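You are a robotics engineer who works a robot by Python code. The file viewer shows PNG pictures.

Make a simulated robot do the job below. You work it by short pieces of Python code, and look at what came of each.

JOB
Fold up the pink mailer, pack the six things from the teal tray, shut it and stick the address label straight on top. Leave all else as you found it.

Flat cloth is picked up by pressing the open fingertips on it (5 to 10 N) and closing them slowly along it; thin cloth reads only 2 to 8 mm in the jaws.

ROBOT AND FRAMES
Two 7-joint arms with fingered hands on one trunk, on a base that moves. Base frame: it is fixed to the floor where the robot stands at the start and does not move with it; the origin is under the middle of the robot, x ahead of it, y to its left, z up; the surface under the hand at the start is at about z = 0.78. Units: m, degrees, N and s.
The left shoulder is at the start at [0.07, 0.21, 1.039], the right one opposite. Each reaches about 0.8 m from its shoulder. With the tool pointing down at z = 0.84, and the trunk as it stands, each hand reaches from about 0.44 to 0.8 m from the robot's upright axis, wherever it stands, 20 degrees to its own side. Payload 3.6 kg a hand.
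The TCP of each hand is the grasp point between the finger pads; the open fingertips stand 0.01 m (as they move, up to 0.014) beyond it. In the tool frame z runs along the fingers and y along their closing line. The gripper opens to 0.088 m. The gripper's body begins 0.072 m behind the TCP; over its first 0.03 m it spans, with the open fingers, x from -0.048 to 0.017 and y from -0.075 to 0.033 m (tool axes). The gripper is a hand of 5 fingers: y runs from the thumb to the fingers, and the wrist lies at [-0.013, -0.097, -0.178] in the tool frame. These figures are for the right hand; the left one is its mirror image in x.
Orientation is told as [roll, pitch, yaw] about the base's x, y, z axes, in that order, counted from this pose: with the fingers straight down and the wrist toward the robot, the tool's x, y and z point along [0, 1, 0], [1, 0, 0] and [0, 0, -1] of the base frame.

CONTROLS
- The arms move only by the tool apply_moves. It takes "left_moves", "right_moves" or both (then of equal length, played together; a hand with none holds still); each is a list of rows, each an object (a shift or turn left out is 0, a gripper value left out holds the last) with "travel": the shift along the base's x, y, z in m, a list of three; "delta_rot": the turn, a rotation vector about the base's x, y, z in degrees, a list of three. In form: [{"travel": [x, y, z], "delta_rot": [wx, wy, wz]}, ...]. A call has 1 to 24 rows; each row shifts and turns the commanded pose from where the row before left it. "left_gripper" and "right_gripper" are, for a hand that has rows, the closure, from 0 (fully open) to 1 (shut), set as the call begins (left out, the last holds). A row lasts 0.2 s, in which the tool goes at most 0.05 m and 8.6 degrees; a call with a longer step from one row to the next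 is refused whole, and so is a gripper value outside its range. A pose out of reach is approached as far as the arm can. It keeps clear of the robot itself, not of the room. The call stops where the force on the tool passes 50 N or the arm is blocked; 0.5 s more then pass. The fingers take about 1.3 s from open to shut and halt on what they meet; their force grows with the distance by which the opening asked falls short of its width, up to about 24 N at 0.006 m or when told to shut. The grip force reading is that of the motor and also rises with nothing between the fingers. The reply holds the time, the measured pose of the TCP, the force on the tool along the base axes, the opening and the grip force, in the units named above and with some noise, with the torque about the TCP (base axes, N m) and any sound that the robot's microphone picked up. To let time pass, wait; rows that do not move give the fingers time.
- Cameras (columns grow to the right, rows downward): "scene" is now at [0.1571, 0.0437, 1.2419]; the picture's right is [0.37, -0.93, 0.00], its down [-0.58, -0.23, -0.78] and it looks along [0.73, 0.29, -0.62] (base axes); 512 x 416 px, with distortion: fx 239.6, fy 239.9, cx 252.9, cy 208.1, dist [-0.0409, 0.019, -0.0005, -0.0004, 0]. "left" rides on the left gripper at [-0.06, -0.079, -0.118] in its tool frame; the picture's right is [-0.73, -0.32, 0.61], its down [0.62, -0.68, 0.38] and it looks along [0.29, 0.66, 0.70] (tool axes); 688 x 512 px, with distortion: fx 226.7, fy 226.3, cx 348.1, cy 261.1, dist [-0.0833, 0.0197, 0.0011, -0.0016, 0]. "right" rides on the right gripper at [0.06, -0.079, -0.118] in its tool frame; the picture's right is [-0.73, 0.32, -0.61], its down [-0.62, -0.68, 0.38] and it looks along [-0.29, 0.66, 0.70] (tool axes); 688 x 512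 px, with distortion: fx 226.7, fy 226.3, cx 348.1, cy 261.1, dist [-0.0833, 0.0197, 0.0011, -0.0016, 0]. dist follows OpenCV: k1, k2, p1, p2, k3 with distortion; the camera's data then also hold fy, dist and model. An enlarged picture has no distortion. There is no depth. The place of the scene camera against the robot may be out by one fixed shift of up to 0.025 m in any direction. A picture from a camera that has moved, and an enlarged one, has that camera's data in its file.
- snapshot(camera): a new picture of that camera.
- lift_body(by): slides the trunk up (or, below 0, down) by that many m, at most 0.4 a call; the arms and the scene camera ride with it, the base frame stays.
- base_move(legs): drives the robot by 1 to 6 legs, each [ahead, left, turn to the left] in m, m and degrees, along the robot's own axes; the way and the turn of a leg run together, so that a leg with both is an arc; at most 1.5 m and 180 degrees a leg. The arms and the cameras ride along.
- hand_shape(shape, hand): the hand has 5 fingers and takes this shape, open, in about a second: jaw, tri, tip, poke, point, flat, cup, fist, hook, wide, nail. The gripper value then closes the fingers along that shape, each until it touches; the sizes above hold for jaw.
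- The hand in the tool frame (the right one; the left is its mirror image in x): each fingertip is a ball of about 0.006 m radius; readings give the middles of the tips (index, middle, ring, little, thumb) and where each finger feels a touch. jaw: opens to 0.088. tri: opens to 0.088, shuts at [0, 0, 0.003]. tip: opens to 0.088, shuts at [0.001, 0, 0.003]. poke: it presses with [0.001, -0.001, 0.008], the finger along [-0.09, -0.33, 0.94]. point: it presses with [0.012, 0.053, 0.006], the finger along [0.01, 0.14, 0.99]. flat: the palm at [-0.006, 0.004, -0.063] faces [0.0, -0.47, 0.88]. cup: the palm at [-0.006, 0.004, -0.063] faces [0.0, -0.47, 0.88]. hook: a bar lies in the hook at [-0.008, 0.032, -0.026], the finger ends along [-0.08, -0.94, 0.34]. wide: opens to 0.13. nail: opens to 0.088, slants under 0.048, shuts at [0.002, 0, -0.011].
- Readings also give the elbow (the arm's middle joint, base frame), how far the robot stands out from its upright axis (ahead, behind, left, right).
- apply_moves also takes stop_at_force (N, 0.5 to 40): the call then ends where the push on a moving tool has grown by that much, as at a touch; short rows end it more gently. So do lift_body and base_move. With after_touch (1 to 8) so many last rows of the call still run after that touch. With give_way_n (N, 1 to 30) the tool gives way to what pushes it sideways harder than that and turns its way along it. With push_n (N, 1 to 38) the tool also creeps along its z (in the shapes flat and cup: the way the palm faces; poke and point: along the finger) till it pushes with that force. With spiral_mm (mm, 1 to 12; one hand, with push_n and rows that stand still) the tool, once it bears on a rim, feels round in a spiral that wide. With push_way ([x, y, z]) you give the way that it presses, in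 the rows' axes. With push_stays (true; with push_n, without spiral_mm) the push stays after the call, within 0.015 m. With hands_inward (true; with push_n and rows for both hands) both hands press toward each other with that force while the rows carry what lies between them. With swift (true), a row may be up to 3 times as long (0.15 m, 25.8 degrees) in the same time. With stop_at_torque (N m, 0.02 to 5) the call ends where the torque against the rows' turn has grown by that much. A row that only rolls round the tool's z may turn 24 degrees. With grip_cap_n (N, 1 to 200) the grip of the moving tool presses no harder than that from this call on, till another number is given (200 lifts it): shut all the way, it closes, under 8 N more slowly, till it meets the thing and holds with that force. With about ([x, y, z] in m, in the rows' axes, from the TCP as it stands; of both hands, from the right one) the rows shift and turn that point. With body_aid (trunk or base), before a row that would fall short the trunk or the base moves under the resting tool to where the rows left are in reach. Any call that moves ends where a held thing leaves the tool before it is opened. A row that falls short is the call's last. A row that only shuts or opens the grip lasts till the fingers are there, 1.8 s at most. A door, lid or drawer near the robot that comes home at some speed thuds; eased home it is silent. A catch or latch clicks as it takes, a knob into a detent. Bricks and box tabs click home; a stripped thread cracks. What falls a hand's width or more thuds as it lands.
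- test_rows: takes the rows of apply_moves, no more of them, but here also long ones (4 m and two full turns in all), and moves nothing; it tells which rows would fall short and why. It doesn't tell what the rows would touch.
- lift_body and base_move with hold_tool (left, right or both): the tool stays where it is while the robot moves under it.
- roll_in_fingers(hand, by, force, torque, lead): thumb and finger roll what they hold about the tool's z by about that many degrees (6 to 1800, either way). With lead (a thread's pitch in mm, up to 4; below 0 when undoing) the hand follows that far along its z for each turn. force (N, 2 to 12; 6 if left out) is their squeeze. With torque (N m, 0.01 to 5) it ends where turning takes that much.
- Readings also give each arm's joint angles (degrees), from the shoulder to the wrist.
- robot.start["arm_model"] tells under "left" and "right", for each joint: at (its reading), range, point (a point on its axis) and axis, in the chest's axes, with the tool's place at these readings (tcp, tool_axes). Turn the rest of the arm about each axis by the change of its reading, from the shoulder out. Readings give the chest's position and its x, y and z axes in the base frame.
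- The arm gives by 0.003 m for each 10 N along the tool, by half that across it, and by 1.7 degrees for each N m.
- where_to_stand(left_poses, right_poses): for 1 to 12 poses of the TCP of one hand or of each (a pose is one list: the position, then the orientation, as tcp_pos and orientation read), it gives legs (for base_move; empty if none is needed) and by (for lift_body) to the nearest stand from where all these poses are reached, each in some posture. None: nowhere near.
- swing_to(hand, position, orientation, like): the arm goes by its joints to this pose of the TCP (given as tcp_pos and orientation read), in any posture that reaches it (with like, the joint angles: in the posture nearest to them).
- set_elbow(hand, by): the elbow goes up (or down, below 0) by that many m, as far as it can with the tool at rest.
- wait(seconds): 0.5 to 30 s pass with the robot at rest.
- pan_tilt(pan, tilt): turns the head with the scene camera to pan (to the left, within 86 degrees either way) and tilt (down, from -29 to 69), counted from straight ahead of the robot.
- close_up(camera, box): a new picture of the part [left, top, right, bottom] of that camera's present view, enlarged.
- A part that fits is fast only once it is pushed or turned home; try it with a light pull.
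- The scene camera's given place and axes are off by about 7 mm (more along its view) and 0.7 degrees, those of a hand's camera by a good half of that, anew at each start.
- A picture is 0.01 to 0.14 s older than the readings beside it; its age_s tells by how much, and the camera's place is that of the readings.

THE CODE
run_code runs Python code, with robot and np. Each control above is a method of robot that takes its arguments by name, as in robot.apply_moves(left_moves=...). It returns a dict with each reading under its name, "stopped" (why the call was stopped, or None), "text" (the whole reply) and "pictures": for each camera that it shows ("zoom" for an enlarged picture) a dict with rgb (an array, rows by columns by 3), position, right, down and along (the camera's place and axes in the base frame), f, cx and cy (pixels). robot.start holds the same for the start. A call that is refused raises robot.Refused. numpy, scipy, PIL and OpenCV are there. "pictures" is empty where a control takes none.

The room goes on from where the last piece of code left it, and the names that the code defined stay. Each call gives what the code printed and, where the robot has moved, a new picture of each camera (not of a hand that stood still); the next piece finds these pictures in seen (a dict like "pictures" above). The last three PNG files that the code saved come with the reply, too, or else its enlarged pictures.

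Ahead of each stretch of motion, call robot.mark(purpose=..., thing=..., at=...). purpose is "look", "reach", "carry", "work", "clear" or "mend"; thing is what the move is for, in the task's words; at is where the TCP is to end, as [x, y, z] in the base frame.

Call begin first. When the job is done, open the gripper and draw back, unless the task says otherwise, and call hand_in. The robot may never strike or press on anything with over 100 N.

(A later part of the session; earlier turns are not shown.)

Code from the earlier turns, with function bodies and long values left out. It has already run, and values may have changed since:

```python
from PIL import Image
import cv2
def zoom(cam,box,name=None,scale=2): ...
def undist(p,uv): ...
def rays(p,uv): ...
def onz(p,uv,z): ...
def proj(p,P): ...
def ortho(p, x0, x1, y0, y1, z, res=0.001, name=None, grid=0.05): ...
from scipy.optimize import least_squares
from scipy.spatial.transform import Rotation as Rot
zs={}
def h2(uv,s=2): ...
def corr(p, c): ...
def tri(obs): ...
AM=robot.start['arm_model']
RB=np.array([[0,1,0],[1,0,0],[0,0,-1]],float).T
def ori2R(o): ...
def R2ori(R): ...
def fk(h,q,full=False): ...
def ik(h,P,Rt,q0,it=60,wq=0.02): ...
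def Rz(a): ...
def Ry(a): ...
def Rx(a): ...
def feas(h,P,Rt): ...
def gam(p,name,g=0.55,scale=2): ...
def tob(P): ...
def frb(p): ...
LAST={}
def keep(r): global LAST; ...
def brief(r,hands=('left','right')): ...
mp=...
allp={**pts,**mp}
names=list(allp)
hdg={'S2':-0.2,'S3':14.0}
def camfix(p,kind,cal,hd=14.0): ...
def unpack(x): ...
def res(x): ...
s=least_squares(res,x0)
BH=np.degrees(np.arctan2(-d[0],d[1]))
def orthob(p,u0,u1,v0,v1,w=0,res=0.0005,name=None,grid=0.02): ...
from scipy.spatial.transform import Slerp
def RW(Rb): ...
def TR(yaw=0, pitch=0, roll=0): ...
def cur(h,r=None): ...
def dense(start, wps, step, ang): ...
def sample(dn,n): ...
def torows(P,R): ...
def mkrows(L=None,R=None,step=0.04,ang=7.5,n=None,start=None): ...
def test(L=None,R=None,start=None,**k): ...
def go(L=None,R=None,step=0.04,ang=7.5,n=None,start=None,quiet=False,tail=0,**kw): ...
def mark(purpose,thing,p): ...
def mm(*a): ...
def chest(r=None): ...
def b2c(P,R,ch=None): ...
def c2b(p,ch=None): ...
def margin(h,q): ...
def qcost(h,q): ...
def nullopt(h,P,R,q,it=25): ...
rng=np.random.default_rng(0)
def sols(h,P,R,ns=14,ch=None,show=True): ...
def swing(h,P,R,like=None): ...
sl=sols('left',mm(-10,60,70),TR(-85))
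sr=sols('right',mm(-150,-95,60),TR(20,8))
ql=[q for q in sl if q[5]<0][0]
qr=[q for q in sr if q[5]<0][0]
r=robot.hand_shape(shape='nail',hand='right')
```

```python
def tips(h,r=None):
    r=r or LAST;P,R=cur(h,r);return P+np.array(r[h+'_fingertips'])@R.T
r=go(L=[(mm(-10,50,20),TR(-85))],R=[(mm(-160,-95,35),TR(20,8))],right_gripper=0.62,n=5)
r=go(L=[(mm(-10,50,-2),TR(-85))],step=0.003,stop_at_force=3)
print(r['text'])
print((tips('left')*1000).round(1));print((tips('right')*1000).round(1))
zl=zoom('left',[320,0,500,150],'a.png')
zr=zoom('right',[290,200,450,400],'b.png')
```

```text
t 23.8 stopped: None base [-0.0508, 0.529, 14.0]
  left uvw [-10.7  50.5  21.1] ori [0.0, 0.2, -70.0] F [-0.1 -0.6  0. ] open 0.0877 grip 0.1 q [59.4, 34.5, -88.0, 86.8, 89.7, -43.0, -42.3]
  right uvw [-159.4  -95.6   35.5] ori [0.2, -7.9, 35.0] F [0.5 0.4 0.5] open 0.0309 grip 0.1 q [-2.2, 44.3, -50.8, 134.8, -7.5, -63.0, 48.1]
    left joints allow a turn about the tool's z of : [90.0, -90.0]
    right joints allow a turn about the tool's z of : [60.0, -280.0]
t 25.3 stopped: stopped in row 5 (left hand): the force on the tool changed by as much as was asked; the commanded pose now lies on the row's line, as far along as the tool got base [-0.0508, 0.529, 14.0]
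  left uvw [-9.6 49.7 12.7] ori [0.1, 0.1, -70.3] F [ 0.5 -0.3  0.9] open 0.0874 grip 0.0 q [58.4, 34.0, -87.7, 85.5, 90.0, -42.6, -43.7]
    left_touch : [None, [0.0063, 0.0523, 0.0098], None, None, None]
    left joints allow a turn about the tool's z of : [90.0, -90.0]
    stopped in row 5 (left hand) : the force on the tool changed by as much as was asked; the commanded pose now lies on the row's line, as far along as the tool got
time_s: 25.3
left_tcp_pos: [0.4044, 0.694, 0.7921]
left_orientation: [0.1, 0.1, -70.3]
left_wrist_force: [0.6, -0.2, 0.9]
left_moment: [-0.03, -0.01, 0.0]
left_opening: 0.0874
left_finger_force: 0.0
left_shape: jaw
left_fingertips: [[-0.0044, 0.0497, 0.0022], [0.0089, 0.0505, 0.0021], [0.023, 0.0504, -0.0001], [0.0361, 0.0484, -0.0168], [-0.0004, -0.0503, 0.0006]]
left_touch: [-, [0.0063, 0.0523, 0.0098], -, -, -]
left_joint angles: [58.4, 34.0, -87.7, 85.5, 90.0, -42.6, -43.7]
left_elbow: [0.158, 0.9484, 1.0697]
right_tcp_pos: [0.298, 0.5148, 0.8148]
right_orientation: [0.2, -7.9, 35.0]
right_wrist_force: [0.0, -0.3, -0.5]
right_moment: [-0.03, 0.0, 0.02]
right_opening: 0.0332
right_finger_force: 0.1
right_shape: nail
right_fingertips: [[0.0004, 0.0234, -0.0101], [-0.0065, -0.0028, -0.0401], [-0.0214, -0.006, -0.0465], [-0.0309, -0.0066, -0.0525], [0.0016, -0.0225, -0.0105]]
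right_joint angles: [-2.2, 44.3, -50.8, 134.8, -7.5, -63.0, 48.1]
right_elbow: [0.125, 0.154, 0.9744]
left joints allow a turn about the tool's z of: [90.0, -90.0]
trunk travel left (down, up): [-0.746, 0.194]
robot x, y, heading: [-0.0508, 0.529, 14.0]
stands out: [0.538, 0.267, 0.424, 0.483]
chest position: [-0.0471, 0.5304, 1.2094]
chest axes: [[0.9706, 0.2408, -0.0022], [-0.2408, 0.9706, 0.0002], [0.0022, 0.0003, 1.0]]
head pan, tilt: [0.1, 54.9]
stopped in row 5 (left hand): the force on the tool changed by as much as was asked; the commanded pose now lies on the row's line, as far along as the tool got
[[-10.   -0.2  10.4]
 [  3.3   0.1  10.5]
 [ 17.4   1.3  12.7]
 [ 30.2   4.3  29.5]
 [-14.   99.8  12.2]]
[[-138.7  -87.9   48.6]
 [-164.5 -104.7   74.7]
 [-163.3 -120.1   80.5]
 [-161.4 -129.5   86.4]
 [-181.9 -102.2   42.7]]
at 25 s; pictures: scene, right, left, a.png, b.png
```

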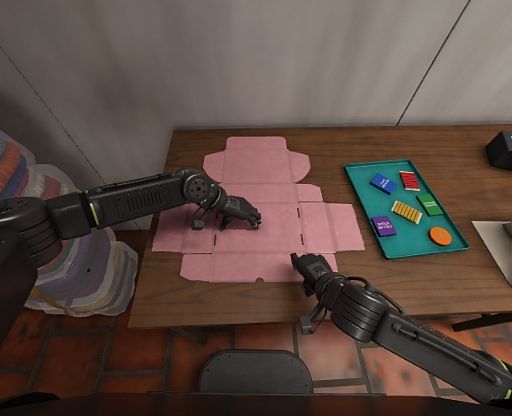

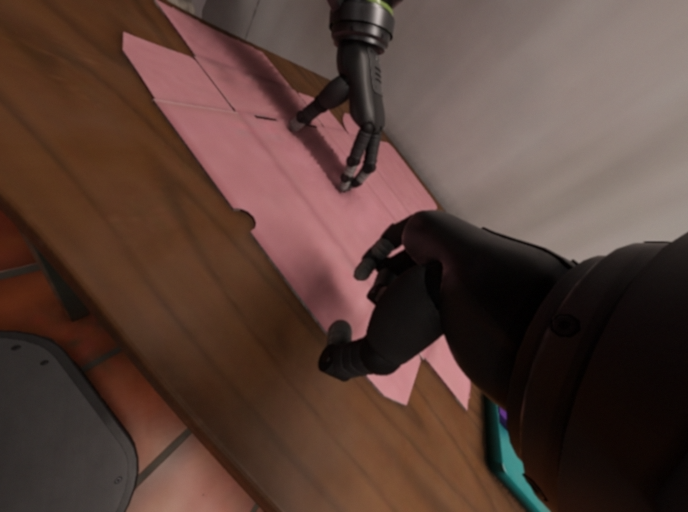

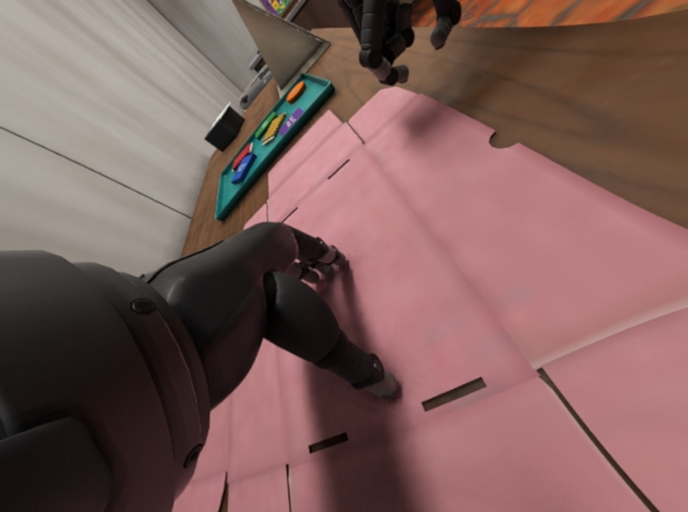

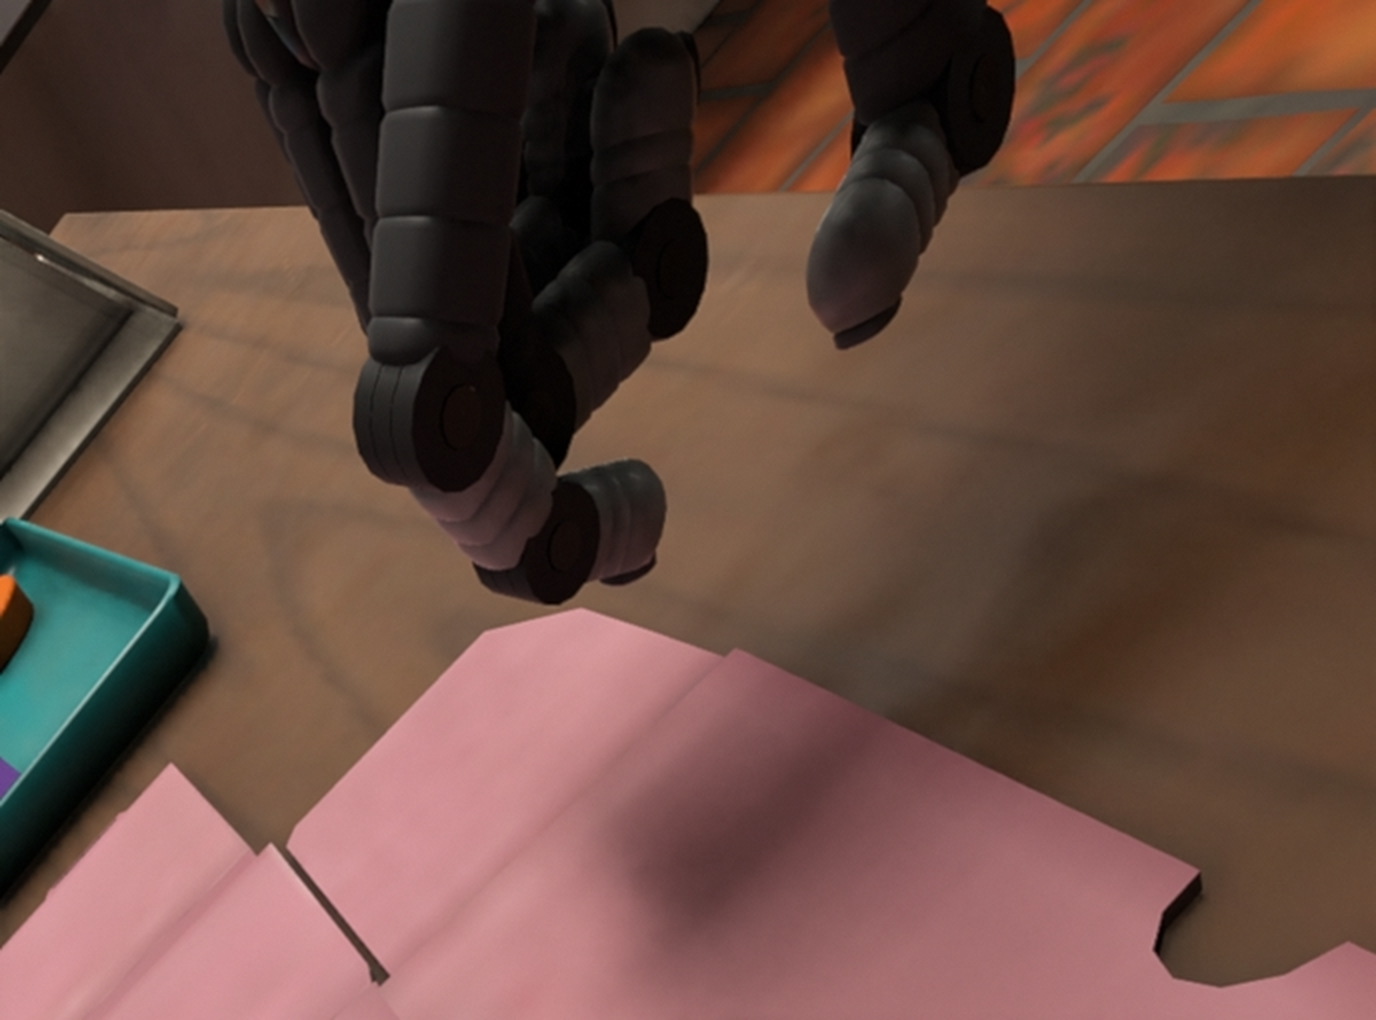

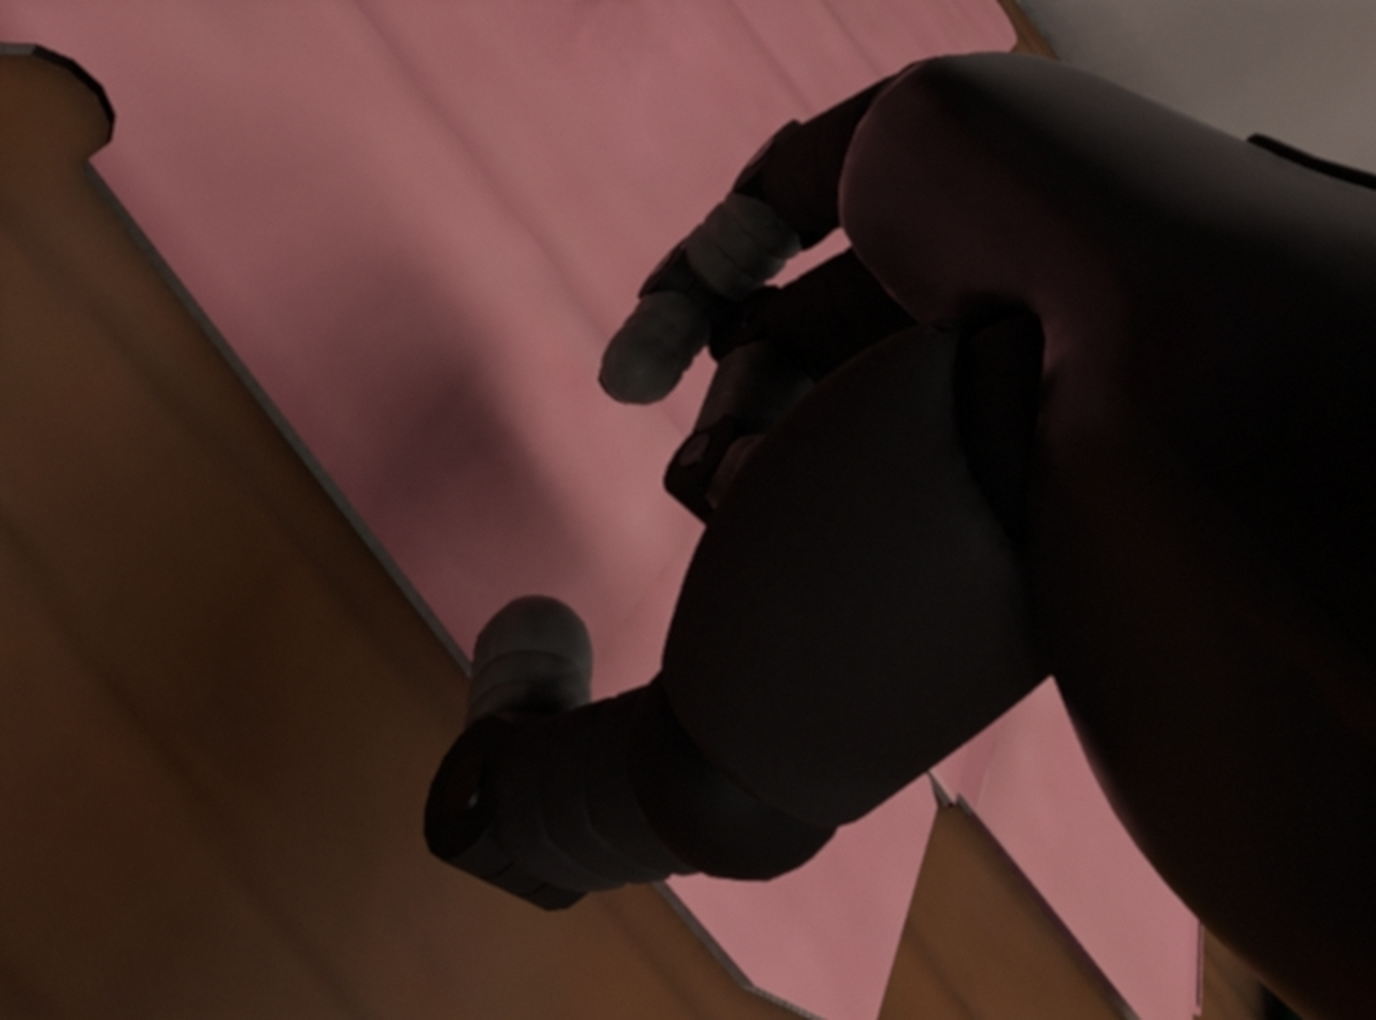

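```python
def res2(x): return np.r_[res(x),(x[21]-0.7825)/0.0004]
s=least_squares(res2,s.x);CAL=unpack(s.x);print({k:v.round(4) for k,v in CAL.items()},s.x[21],s.cost)
PP=dict(zip(names,s.x[58:].reshape(-1,3)))
c=(PP['sLB']+PP['sLF']+PP['sRB']+PP['sRF'])/4;d=PP['LIB']+PP['LIF']-PP['RIB']-PP['RIF']
BC=np.array([c[0],c[1],s.x[21]]);BH=np.degrees(np.arctan2(-d[0],d[1]));print(BC,BH)
for k in mp:print(k,(tob(PP[k])*1000).round(1).tolist(),end='; ')
# model of the blank (mm, flat), panels with parent and hinge
G=dict(a=81.0,b=125.3,e=122.3,Hf=158.3,Hb=159.2,lid=317.3,tuck=392.8,o=203.0,sp=210.0,inn=285.3,ear=198.5,lw=114.5,lf=182.5)
def panels(G=G):
    a,b,e=G['a'],G['b'],G['e'];Pn={}
    Pn['base']=(None,None,None,[(a,b),(a,-b),(-a,-b),(-a,b)])
    Pn['F']=('base',(-a,0),(0,1),[(-a,e),(-G['Hf'],e),(-G['Hf'],11),(-G['Hf']+8,8),(-G['Hf']+11,0),(-G['Hf']+8,-8),(-G['Hf'],-11),(-G['Hf'],-e),(-a,-e)])
    Pn['B']=('base',(a,0),(0,-1),[(a,e),(G['Hb'],e),(G['Hb'],-e),(a,-e)])
    Pn['lid']=('B',(G['Hb'],0),(0,-1),[(G['Hb'],G['lw']),(G['lid'],G['lw']),(G['lid'],-G['lw']),(G['Hb'],-G['lw'])])
    Pn['T']=('lid',(G['lid'],0),(0,-1),[(G['lid'],109.5),(G['tuck']-18,109.5),(G['tuck']-5,104),(G['tuck'],91),(G['tuck'],-91),(G['tuck']-5,-104),(G['tuck']-18,-109.5),(G['lid'],-109.5)])
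    for sn,sg in (('L',1),('R',-1)):
        for wn,su in (('F',-1),('B',1)):
            Pn['e'+wn+sn]=(wn,(0,sg*e),(sg,0),[(su*u,sg*v) for u,v in [(84.6,e),(84.6,G['ear']-3.5),(88,G['ear']),(141,G['ear']),(153.5,174),(156.5,e)]])
        Pn['o'+sn]=('base',(0,sg*b),(sg,0),[(82.5,sg*b),(82.5,sg*G['o']),(-82.5,sg*G['o']),(-82.5,sg*b)])
        Pn['s'+sn]=('o'+sn,(0,sg*G['o']),(sg,0),[(78.5,sg*G['o']),(78.5,sg*G['sp']),(-78.5,sg*G['sp']),(-78.5,sg*G['o'])])
        Pn['i'+sn]=('s'+sn,(0,sg*G['sp']),(sg,0),[(78.5,sg*G['sp']),(75.5,sg*G['inn']),(-75.5,sg*G['inn']),(-78.5,sg*G['sp'])])
        Pn['f'+sn]=('lid',(0,sg*G['lw']),(sg,0),[(u,sg*v) for u,v in [(163,G['lw']),(166,127),(174,141),(189,156),(208,170),(229.5,G['lf']),(287.5,G['lf']),(312,G['lw'])]])
        for su in (1,-1): Pn['slot%s%d'%(sn,su)]=('base',None,None,[(su*26.5,sg*116.3),(su*60,sg*116.3),(su*60,sg*121.3),(su*26.5,sg*121.3)])
    return Pn
PN=panels();ANG={};POSE=np.zeros(3)  # du,dv (mm), dyaw
def ptf(name,ang=None,pose=None):
    ang=ANG if ang is None else ang;pose=POSE if pose is None else pose
    par,hp,ax,_=PN[name]
    if par is None: return Rz(pose[2]),np.array([pose[0],pose[1],0.])
    R,t=ptf(par,ang,pose)
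    if hp is None: return R,t
    Ri=Rot.from_rotvec(np.array([ax[0],ax[1],0.])*np.radians(ang.get(name,0))).as_matrix();p=np.array([hp[0],hp[1],-1.3])
    return R@Ri,t+R@(p-Ri@p)
def ppt(name,pts,ang=None,pose=None):
    R,t=ptf(name,ang,pose);pts=np.array(pts,float).reshape(-1,np.shape(pts)[-1])
    if pts.shape[1]==2: pts=np.c_[pts,np.zeros(len(pts))]
    return (pts@R.T+t)/1000
KIND={'scene':'S','left':'L','right':'R'}
def shot(cam,box=None):
    p=robot.close_up(camera=cam,box=[int(b) for b in box])['pictures']['zoom'] if box is not None else robot.snapshot(camera=cam)['pictures'][cam]
    return camfix(p,KIND[cam],CAL,LAST['robot x, y, heading'][2])
def around(cam,P,rad):
    p=shot(cam);uv=proj(p,frb(P))[0];H,W=p['rgb'].shape[:2];hw=rad;hh=rad*H/W
    x0=np.clip(uv[0]-hw,0,W-2*hw);y0=np.clip(uv[1]-hh,0,H-2*hh)
    return shot(cam,[x0,y0,x0+2*hw,y0+2*hh])
def show(p,name,model=True,scale=2,g=0.75,ang=None,pose=None,extra=None,only=None):
    im=(255*(p['rgb']/255.)**g).astype(np.uint8)
    im=np.ascontiguousarray(np.array(Image.fromarray(im).resize((int(im.shape[1]*scale),int(im.shape[0]*scale)),Image.LANCZOS)))
    def dot(P,col,r=1):
        W=frb(P);ok=((W-p['position'])@p['along'])>0.35*np.linalg.norm(W-p['position'],axis=1)
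        for q in (proj(p,W[ok])+0.5)*scale-0.5:
            if abs(q).max()<5000: cv2.circle(im,(int(round(q[0])),int(round(q[1]))),r,col,-1 if r<3 else 1)
    if model:
        for n in (only or PN):
            V=ppt(n,PN[n][3],ang,pose)
            for i in range(len(V)):
                A,B=V[i],V[(i+1)%len(V)];k=max(2,int(np.linalg.norm(B-A)/0.006));dot(np.linspace(A,B,k),(0,255,0))
    if extra is not None: dot(np.array(extra).reshape(-1,3),(255,255,0),4)
    Image.fromarray(im).save(name)
ex=np.r_[tips('left'),tips('right')]
pS=shot('scene',[150,170,370,320]);show(pS,'a.png',extra=ex)
pR=shot('right',[110,0,480,420]);show(pR,'b.png',extra=ex)
pL=shot('left',[280,0,688,470]);show(pL,'c.png',extra=ex)
```

```text
{'L': array([-0.0018, -0.0027, -0.0048,  0.0067,  0.0045, -0.0054]), 'R': array([-0.0012, -0.0006,  0.0001, -0.0024, -0.0008, -0.0007]), 'S': array([-0.0059,  0.0021, -0.0008, -0.0018, -0.0026, -0.0112]), 'Sshift': array([ 0.0014,  0.0078, -0.0129])} 0.7823895795482275 33.05913260757674
[0.42622857 0.64822622 0.78238958] 15.08235766963763
LIB [76.3, 286.7, 0.2]; LIF [-75.4, 286.2, 0.0]; RIB [76.2, -286.7, -0.3]; RIF [-75.3, -286.6, -0.1]; LFT [289.4, 183.4, 0.1]; RFT [288.2, -183.2, 0.0]; LBE [142.7, 199.5, -0.2]; RBE [141.8, -199.5, 0.0]; LFE [-140.9, 199.3, 0.1]; sLB [43.2, 119.2, 0.2]; sLF [-43.4, 119.3, 0.1]; sRB [43.5, -119.3, -0.2]; sRF [-43.3, -119.2, 0.1]; FWL [-159.0, 122.7, -0.3];
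at 25 s; pictures: a.png, b.png, c.png
```

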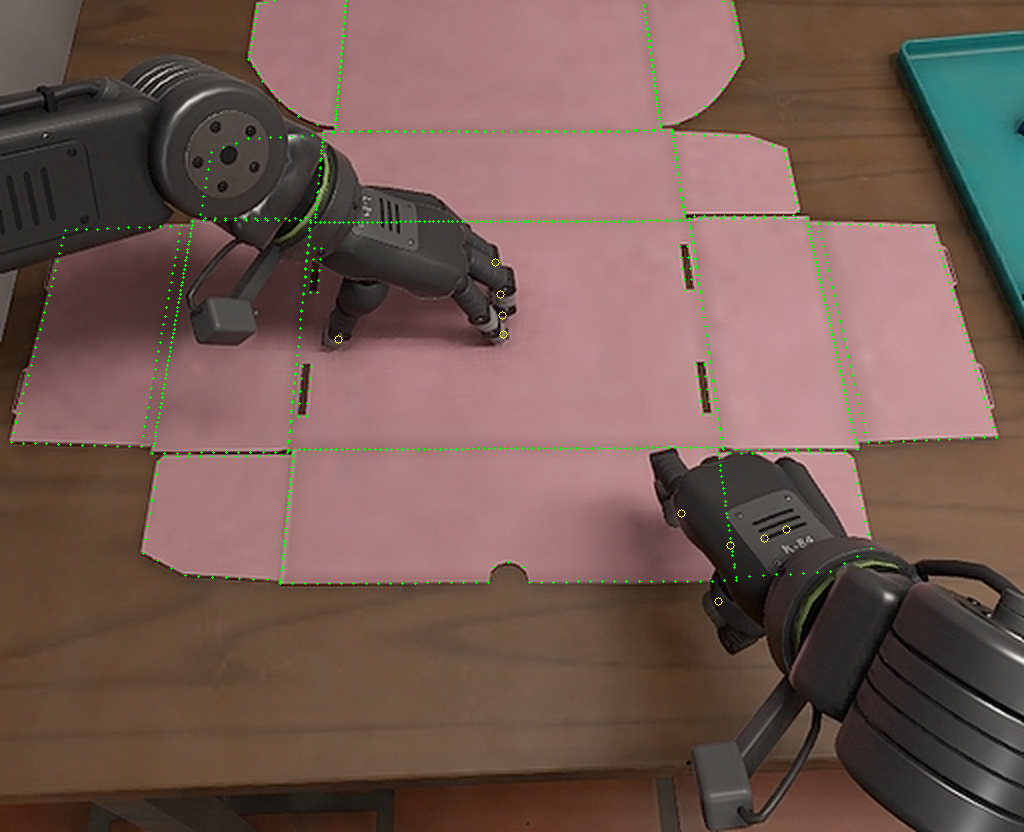

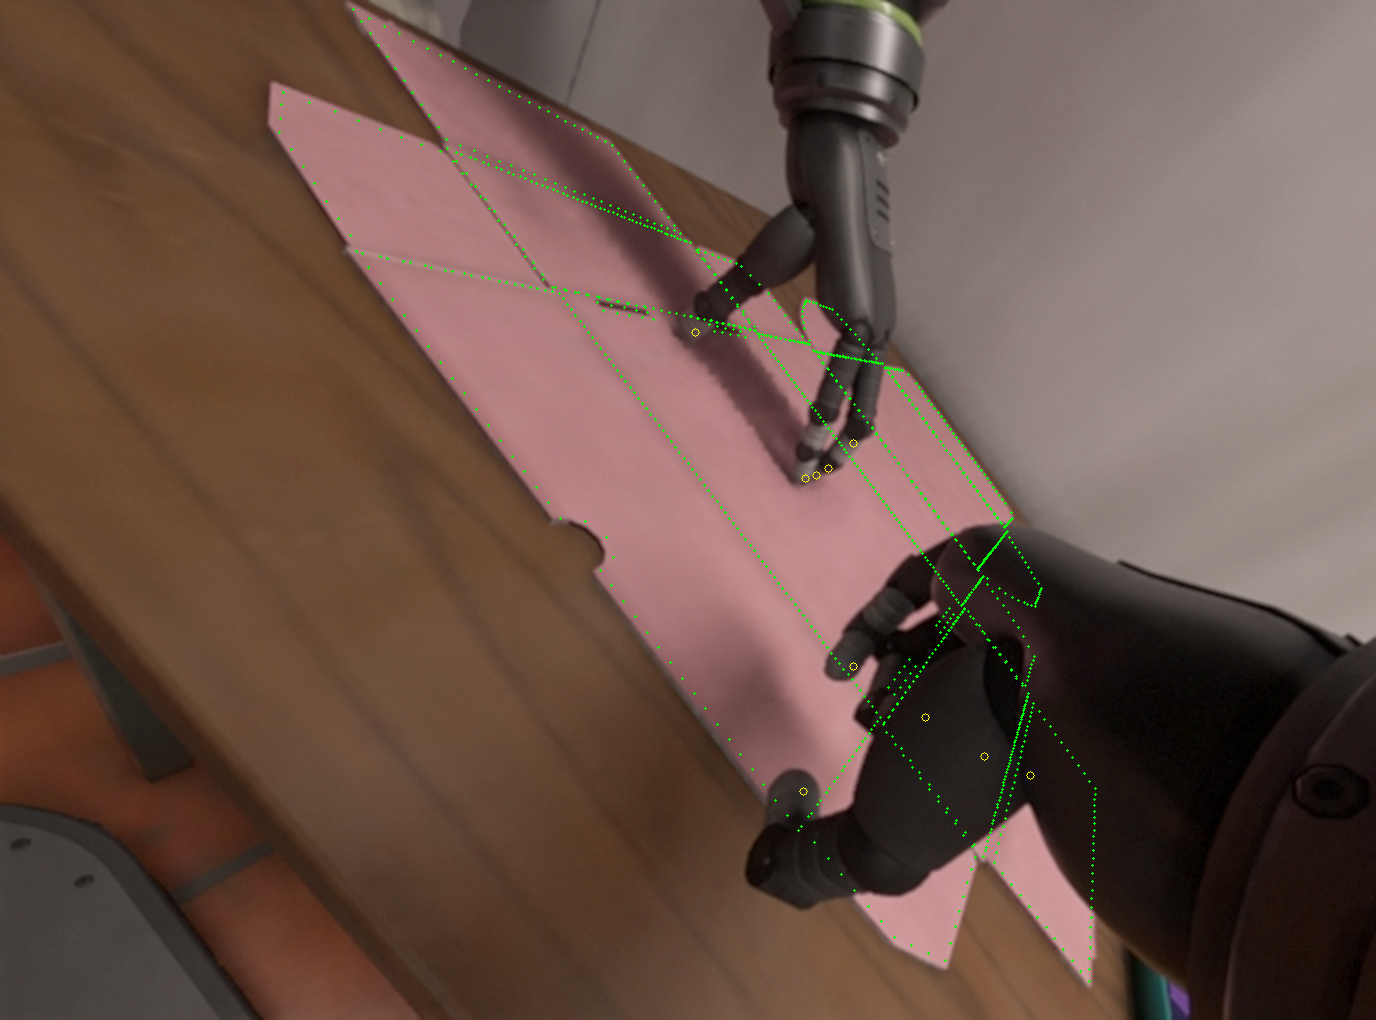

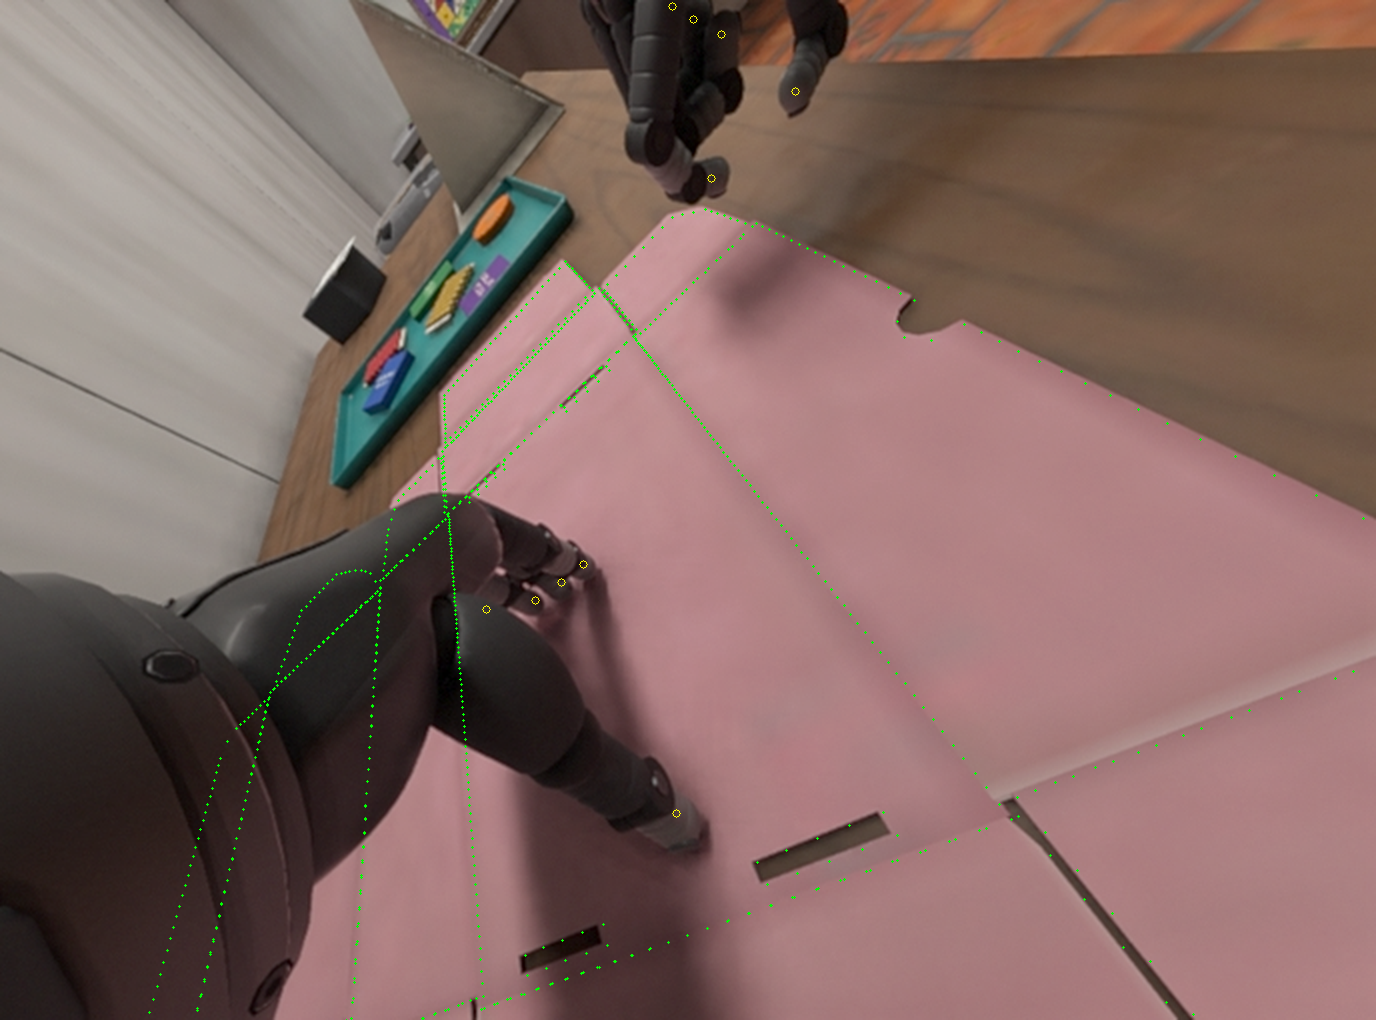

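```python
def raw(p,kind):  # undo the present correction
    q=dict(p);c=CAL[kind]
    M2=np.stack([p['right'],p['down'],p['along']],1);M=M2@Rot.from_rotvec(c[3:6]).as_matrix().T
    q['position']=p['position']-M@c[:3]-(Rz(14.0)@CAL['Sshift'] if kind=='S' else 0);q['right'],q['down'],q['along']=M.T
    return q
zs['S4']=raw(pS,'S');zs['R4']=raw(pR,'R');zs['L4']=raw(pL,'L');hdg['S4']=14.0
for k,uv in dict(sLF=(304,389),sRF=(704,388),sRB=(687,267),LIF=(10,442),RIF=(997,437),RIB=(934,224),FWL=(280,584),LFE=(141,552),RBE=(787,147)).items(): mp[k]['S4']=uv
for k,uv in dict(LFE=(272,81),FWL=(345,249),RIF=(1091,987)).items(): mp[k]['R4']=uv
for k,uv in dict(sLF=(821,847),sLB=(561,949),sRF=(582,386),RIF=(563,259),RIB=(440,393)).items(): mp[k]['L4']=uv
tl=frb(tips('left'));tr_=frb(tips('right'))
known=[('S4',tl[4],(332,338)),('S4',tl[0],(497,333)),('R4',tl[4],(687,330)),('R4',tl[0],(804,472)),('R4',tr_[4],(793,795)),('R4',tr_[0],(841,664)),('L4',tr_[4],(795,92)),('L4',tr_[0],(712,178)),('L4',tl[4],(682,824)),('L4',tl[0],(586,565))]
views=['L1','R1','S2','S3','R3','L3','S4','R4','L4'];nv=len(views)
def res3(x):
    cal=unpack(x);zt=x[21];nz=x[22:22+6*nv].reshape(nv,6);P=x[22+6*nv:].reshape(-1,3);out=[]
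    cams={c:corr(camfix(zs[c],c[0],cal,hdg.get(c,0)),nz[i]) for i,c in enumerate(views)}
    for i,k in enumerate(names):
        for c,uv in allp[k].items(): out+=list((proj(cams[c],P[i])[0]-h2(uv))/0.6)
        if k in mp: out.append((P[i,2]-zt)/0.0006)
    for c,X,uv in known: out+=list((proj(cams[c],X)[0]-h2(uv))/1.8)
    out+=list(x[0:3]/0.0025)+list(x[3:6]/0.004)+list(x[6:9]/0.0025)+list(x[9:12]/0.004)+list(x[12:15]/0.005)+list(x[15:18]/0.007)+list(x[18:21]/0.012)
    out+=list((nz/np.array([.0006]*3+[.0015]*3)).ravel())+[(zt-0.7825)/0.0004]
    return out
s3=least_squares(res3,np.r_[s.x[:22],np.zeros(6*nv),s.x[58:]]);CAL=unpack(s3.x);print({k:v.round(4) for k,v in CAL.items()},s3.x[21],s3.cost)
PP=dict(zip(names,s3.x[22+6*nv:].reshape(-1,3)))
c=(PP['sLB']+PP['sLF']+PP['sRB']+PP['sRF'])/4;d=PP['LIB']+PP['LIF']-PP['RIB']-PP['RIF']
print('shift',tob(c)*1000)
BC=np.array([c[0],c[1],s3.x[21]]);BH=np.degrees(np.arctan2(-d[0],d[1]));print(BC,BH)
for k in names:print(k,(tob(PP[k])*1000).round(1).tolist(),end='; ')
G.update(a=81.3,b=126,e=122.8,Hf=159,Hb=160,lid=319,tuck=395,o=204,sp=211,inn=286.5,ear=199.5,lw=115,lf=183.3);PN=panels(G)
print((tips('right')*1000).round(1))
```

```text
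{'L': array([-0.0023, -0.0042, -0.0035,  0.007 ,  0.0092, -0.0052]), 'R': array([ 0.0009, -0.0004,  0.0017, -0.0052, -0.0006, -0.001 ]), 'S': array([-0.0056,  0.0016, -0.0005, -0.0038, -0.0016, -0.0099]), 'Sshift': array([ 0.0018,  0.0062, -0.0118])} 0.782739264397491 39.981438780177996
shift [ 0.06698175 -2.80470437  0.4568131 ]
[0.42702305 0.64553555 0.78273926] 15.0139316292807
y1 [83.8, -424.4, 7.7]; y2 [48.1, -395.7, 6.7]; y3 [-0.7, -458.2, 5.2]; y4 [35.7, -486.7, 5.9]; r1 [205.1, -479.9, 8.0]; r2 [200.9, -524.9, 7.3]; r3 [122.7, -516.8, 6.8]; r4 [126.4, -471.2, 6.9]; o [-41.6, -503.7, 13.0]; st [11.2, -629.5, 0.7]; LIB [76.3, 286.6, 0.1]; LIF [-75.4, 286.4, -0.1]; RIB [76.3, -286.7, -0.1]; RIF [-75.4, -286.4, 0.1]; LFT [288.8, 183.3, 0.0]; RFT [287.9, -183.2, 0.0]; LBE [142.5, 199.5, -0.2]; RBE [141.8, -199.9, 0.1]; LFE [-141.0, 199.8, 0.5]; sLB [43.2, 119.3, 0.1]; sLF [-43.3, 119.4, 0.1]; sRB [43.4, -119.4, -0.0]; sRF [-43.3, -119.3, 0.3]; FWL [-159.0, 122.7, -0.4]; [[-138.1  -85.1   45.3]
 [-164.  -101.9   71.4]
 [-162.7 -117.3   77.2]
 [-160.8 -126.8   83. ]
 [-181.3  -99.5   39.4]]
at 25 s; pictures: none, as the robot has not moved
```

```python
Z=dict(travel=[0,0,0],delta_rot=[0,0,0])
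mark("work","pink mailer (hold the floor panel down)",cur('left')[0])
r=robot.apply_moves(left_moves=[Z]*5,push_n=12,push_stays=True);brief(r,['left'])
def at(h,i,p,R): return np.array(p)-R@np.array(LAST[h+'_fingertips'][i])
Rf=TR(15,12)
mark("reach","pink mailer (front wall edge)",at('right',4,mm(-174,-95,5),Rf))
r=go(R=[(at('right',4,mm(-174,-95,14),Rf),Rf)],step=0.015)
r=go(R=[(at('right',4,mm(-174,-95,0),Rf),Rf)],step=0.002,stop_at_force=2)
print((tips('right')*1000).round(1))
show(around('left',tips('right')[4],70),'a.png',model=False)
show(around('right',tips('right')[4],70),'b.png',model=False)
```

```text
t 26.5 stopped: None base [-0.0508, 0.529, 14.0]
  left uvw [-9.  53.2  8.1] ori [0.4, -1.0, -70.2] F [-1.4  3.2 12.9] open 0.0878 grip 0.0 q [57.6, 34.1, -87.1, 84.9, 90.9, -41.9, -45.4]
    left_mean force : [-0.83, 1.84, 8.79]
    left_still pressing with : 12
    left_touch : [None, [0.0069, 0.0523, 0.0089], None, None, [-0.0002, -0.0499, 0.0064]]
    right_mean force : [0.07, -0.05, -0.32]
    left joints allow a turn about the tool's z of : [90.0, -90.0]
t 28.5 stopped: None base [-0.0508, 0.529, 14.0]
  right uvw [-149.6  -89.7    7.9] ori [-0.1, -12.2, 30.4] F [-0.1 -0.6  0.2] open 0.0332 grip 0.1 q [-6.1, 40.1, -50.0, 128.8, -18.3, -58.4, 53.4]
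    left_still pressing with : 12
    left_touch : [None, [0.0068, 0.052, 0.0089], None, None, [-0.0001, -0.0502, 0.0067]]
    right joints allow a turn about the tool's z of : [60.0, -270.0]
t 30.6 stopped: stopped in row 7 (right hand): the force on the tool changed by as much as was asked; the commanded pose now lies on the row's line, as far along as the tool got base [-0.0508, 0.529, 14.0]
  right uvw [-149.8  -90.    -2.1] ori [-0.1, -12.2, 29.8] F [-0.1 -0.9  0.3] open 0.0334 grip 0.1 q [-6.9, 39.4, -49.9, 126.9, -19.6, -56.9, 54.2]
    left_still pressing with : 12
    left_touch : [None, [0.0082, 0.0517, 0.0086], None, None, None]
    right joints allow a turn about the tool's z of : [70.0, -270.0]
    stopped in row 7 (right hand) : the force on the tool changed by as much as was asked; the commanded pose now lies on the row's line, as far along as the tool got
[[-129.8  -84.3   12.7]
 [-159.   -99.1   36.5]
 [-159.5 -114.6   42.1]
 [-158.9 -124.3   47.8]
 [-176.1  -96.6    5. ]]
at 31 s; pictures: scene, right, a.png, b.png
```

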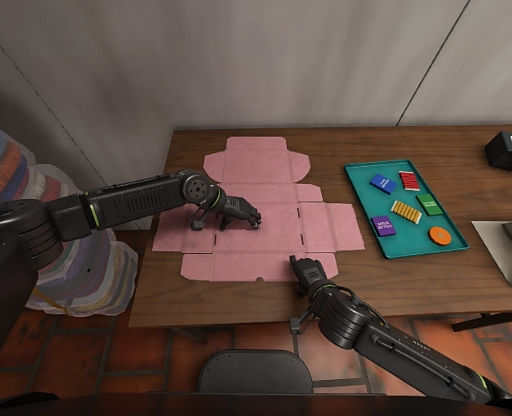

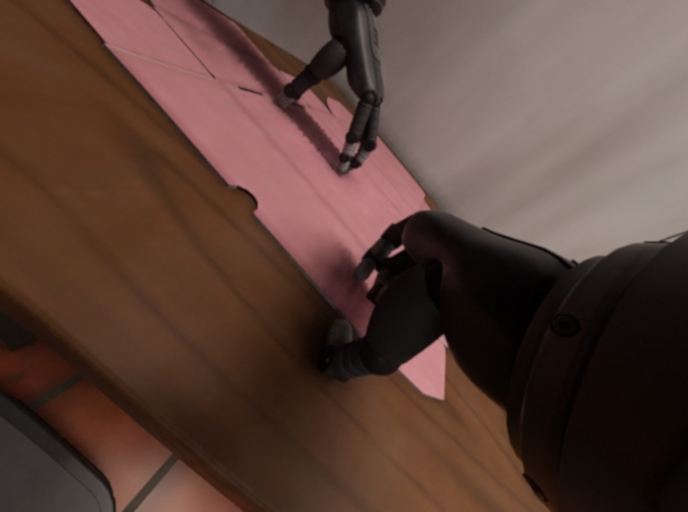

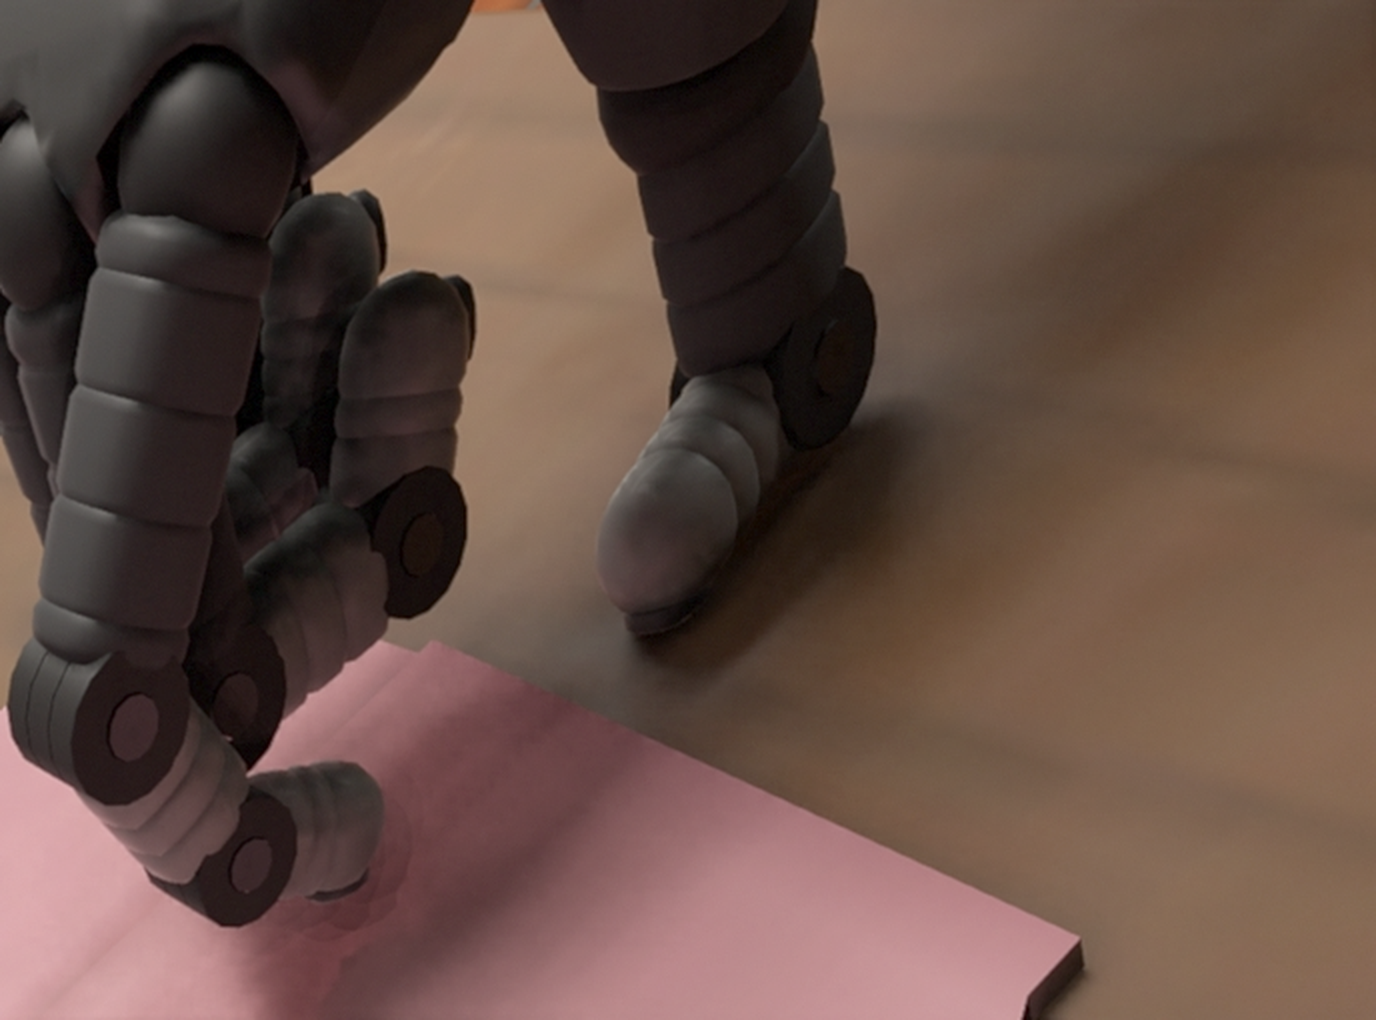

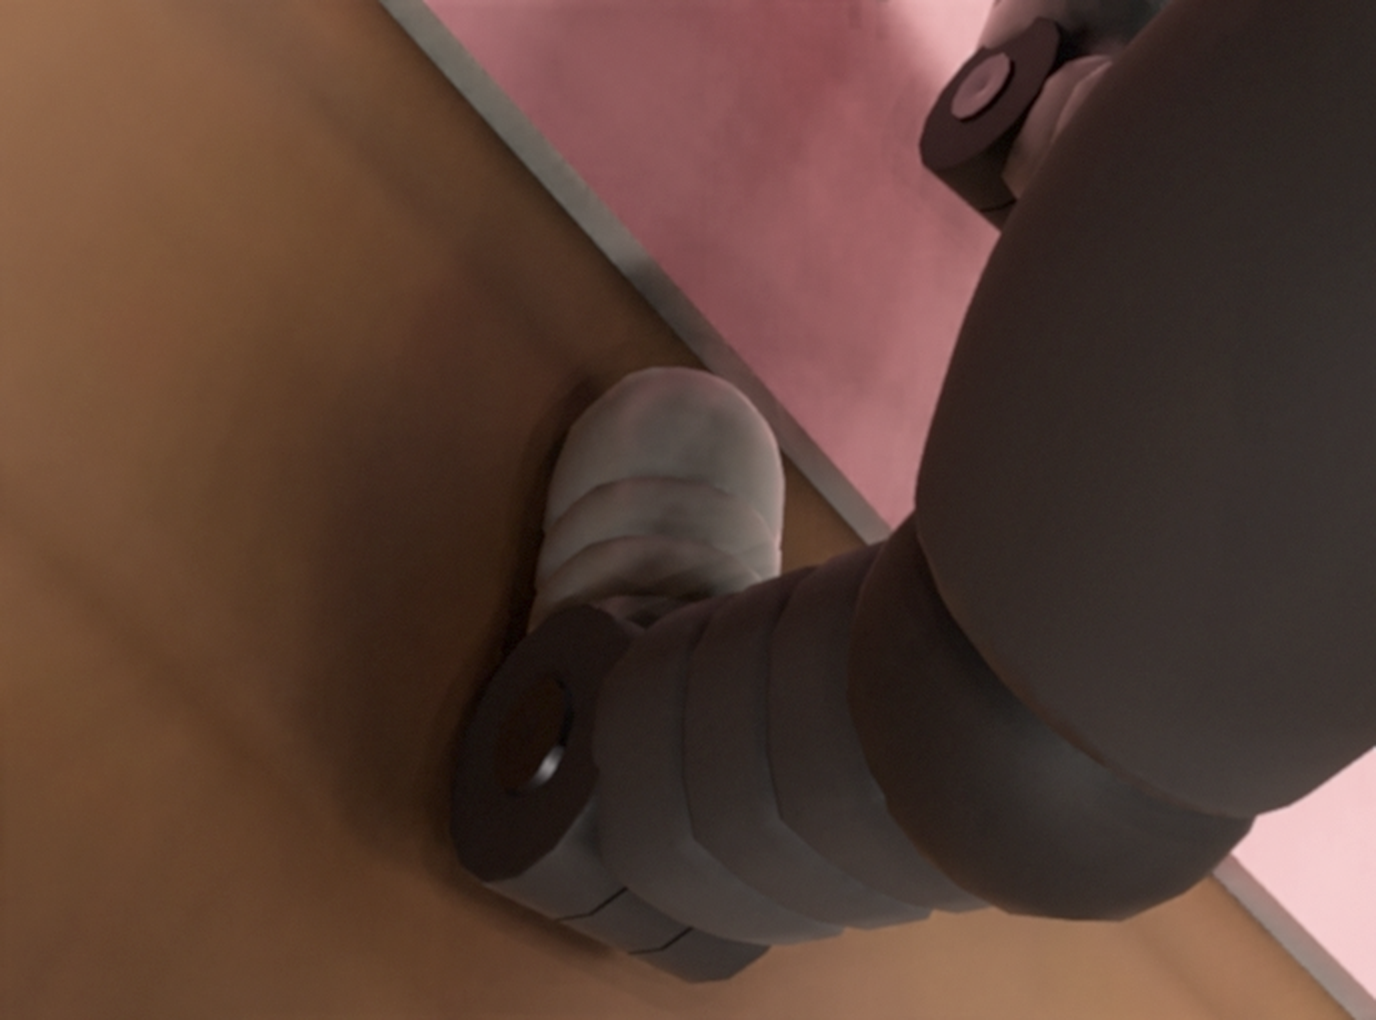

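```python
def rel(d,n,rot=(0,0,0)): return [dict(travel=(Rz(BH)@np.array(d,float)/1000/n).tolist(),delta_rot=(Rz(BH)@np.array(rot,float)/n).tolist())]*n
mark("work","pink mailer (nail under the front wall)",cur('right')[0]+mm(18,0,0))
try:
    r=robot.apply_moves(right_moves=rel((17,0,0),7),push_n=3,push_way=[0,0,-1],stop_at_force=7)
except robot.Refused as e:
    print('refused',e); r=robot.apply_moves(right_moves=rel((15,0,0),6),push_n=3,push_way=[0,0,-1])
brief(r)
print((tips('right')*1000).round(1))
show(around('left',tips('right')[4],70),'a.png',model=False,scale=1.5)
show(around('right',tips('right')[4],90),'b.png',model=False,scale=1.5)
```

```text
t 32.5 stopped: stopped in row 7 (right hand): the force on the tool changed by as much as was asked; the commanded pose now lies on the row's line, as far along as the tool got base [-0.0508, 0.529, 14.0]
  left uvw [-10.5  52.1   9.2] ori [0.3, -1.0, -70.2] F [-0.9  1.7 10.9] open 0.0882 grip 0.1 q [57.6, 34.0, -87.0, 84.9, 90.8, -42.0, -45.2]
  right uvw [-137.2  -89.3   -2.5] ori [0.0, -11.7, 29.7] F [-0.7  0.3  0.9] open 0.0336 grip 0.1 q [-4.8, 38.8, -49.5, 125.7, -16.9, -57.2, 52.9]
    left_still pressing with : 12
    left_touch : [None, [0.0081, 0.0547, 0.0091], None, None, [0.0002, -0.05, 0.0069]]
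    right_touch : [None, None, None, None, [-0.0018, -0.0238, -0.005]]
    right joints allow a turn about the tool's z of : [60.0, -280.0]
    stopped in row 7 (right hand) : the force on the tool changed by as much as was asked; the commanded pose now lies on the row's line, as far along as the tool got
[[-117.2  -83.7   12.1]
 [-146.1  -98.4   36.2]
 [-146.6 -113.9   41.8]
 [-146.  -123.6   47.5]
 [-162.4  -94.8    3.6]]
at 33 s; pictures: scene, right, a.png, b.png
```

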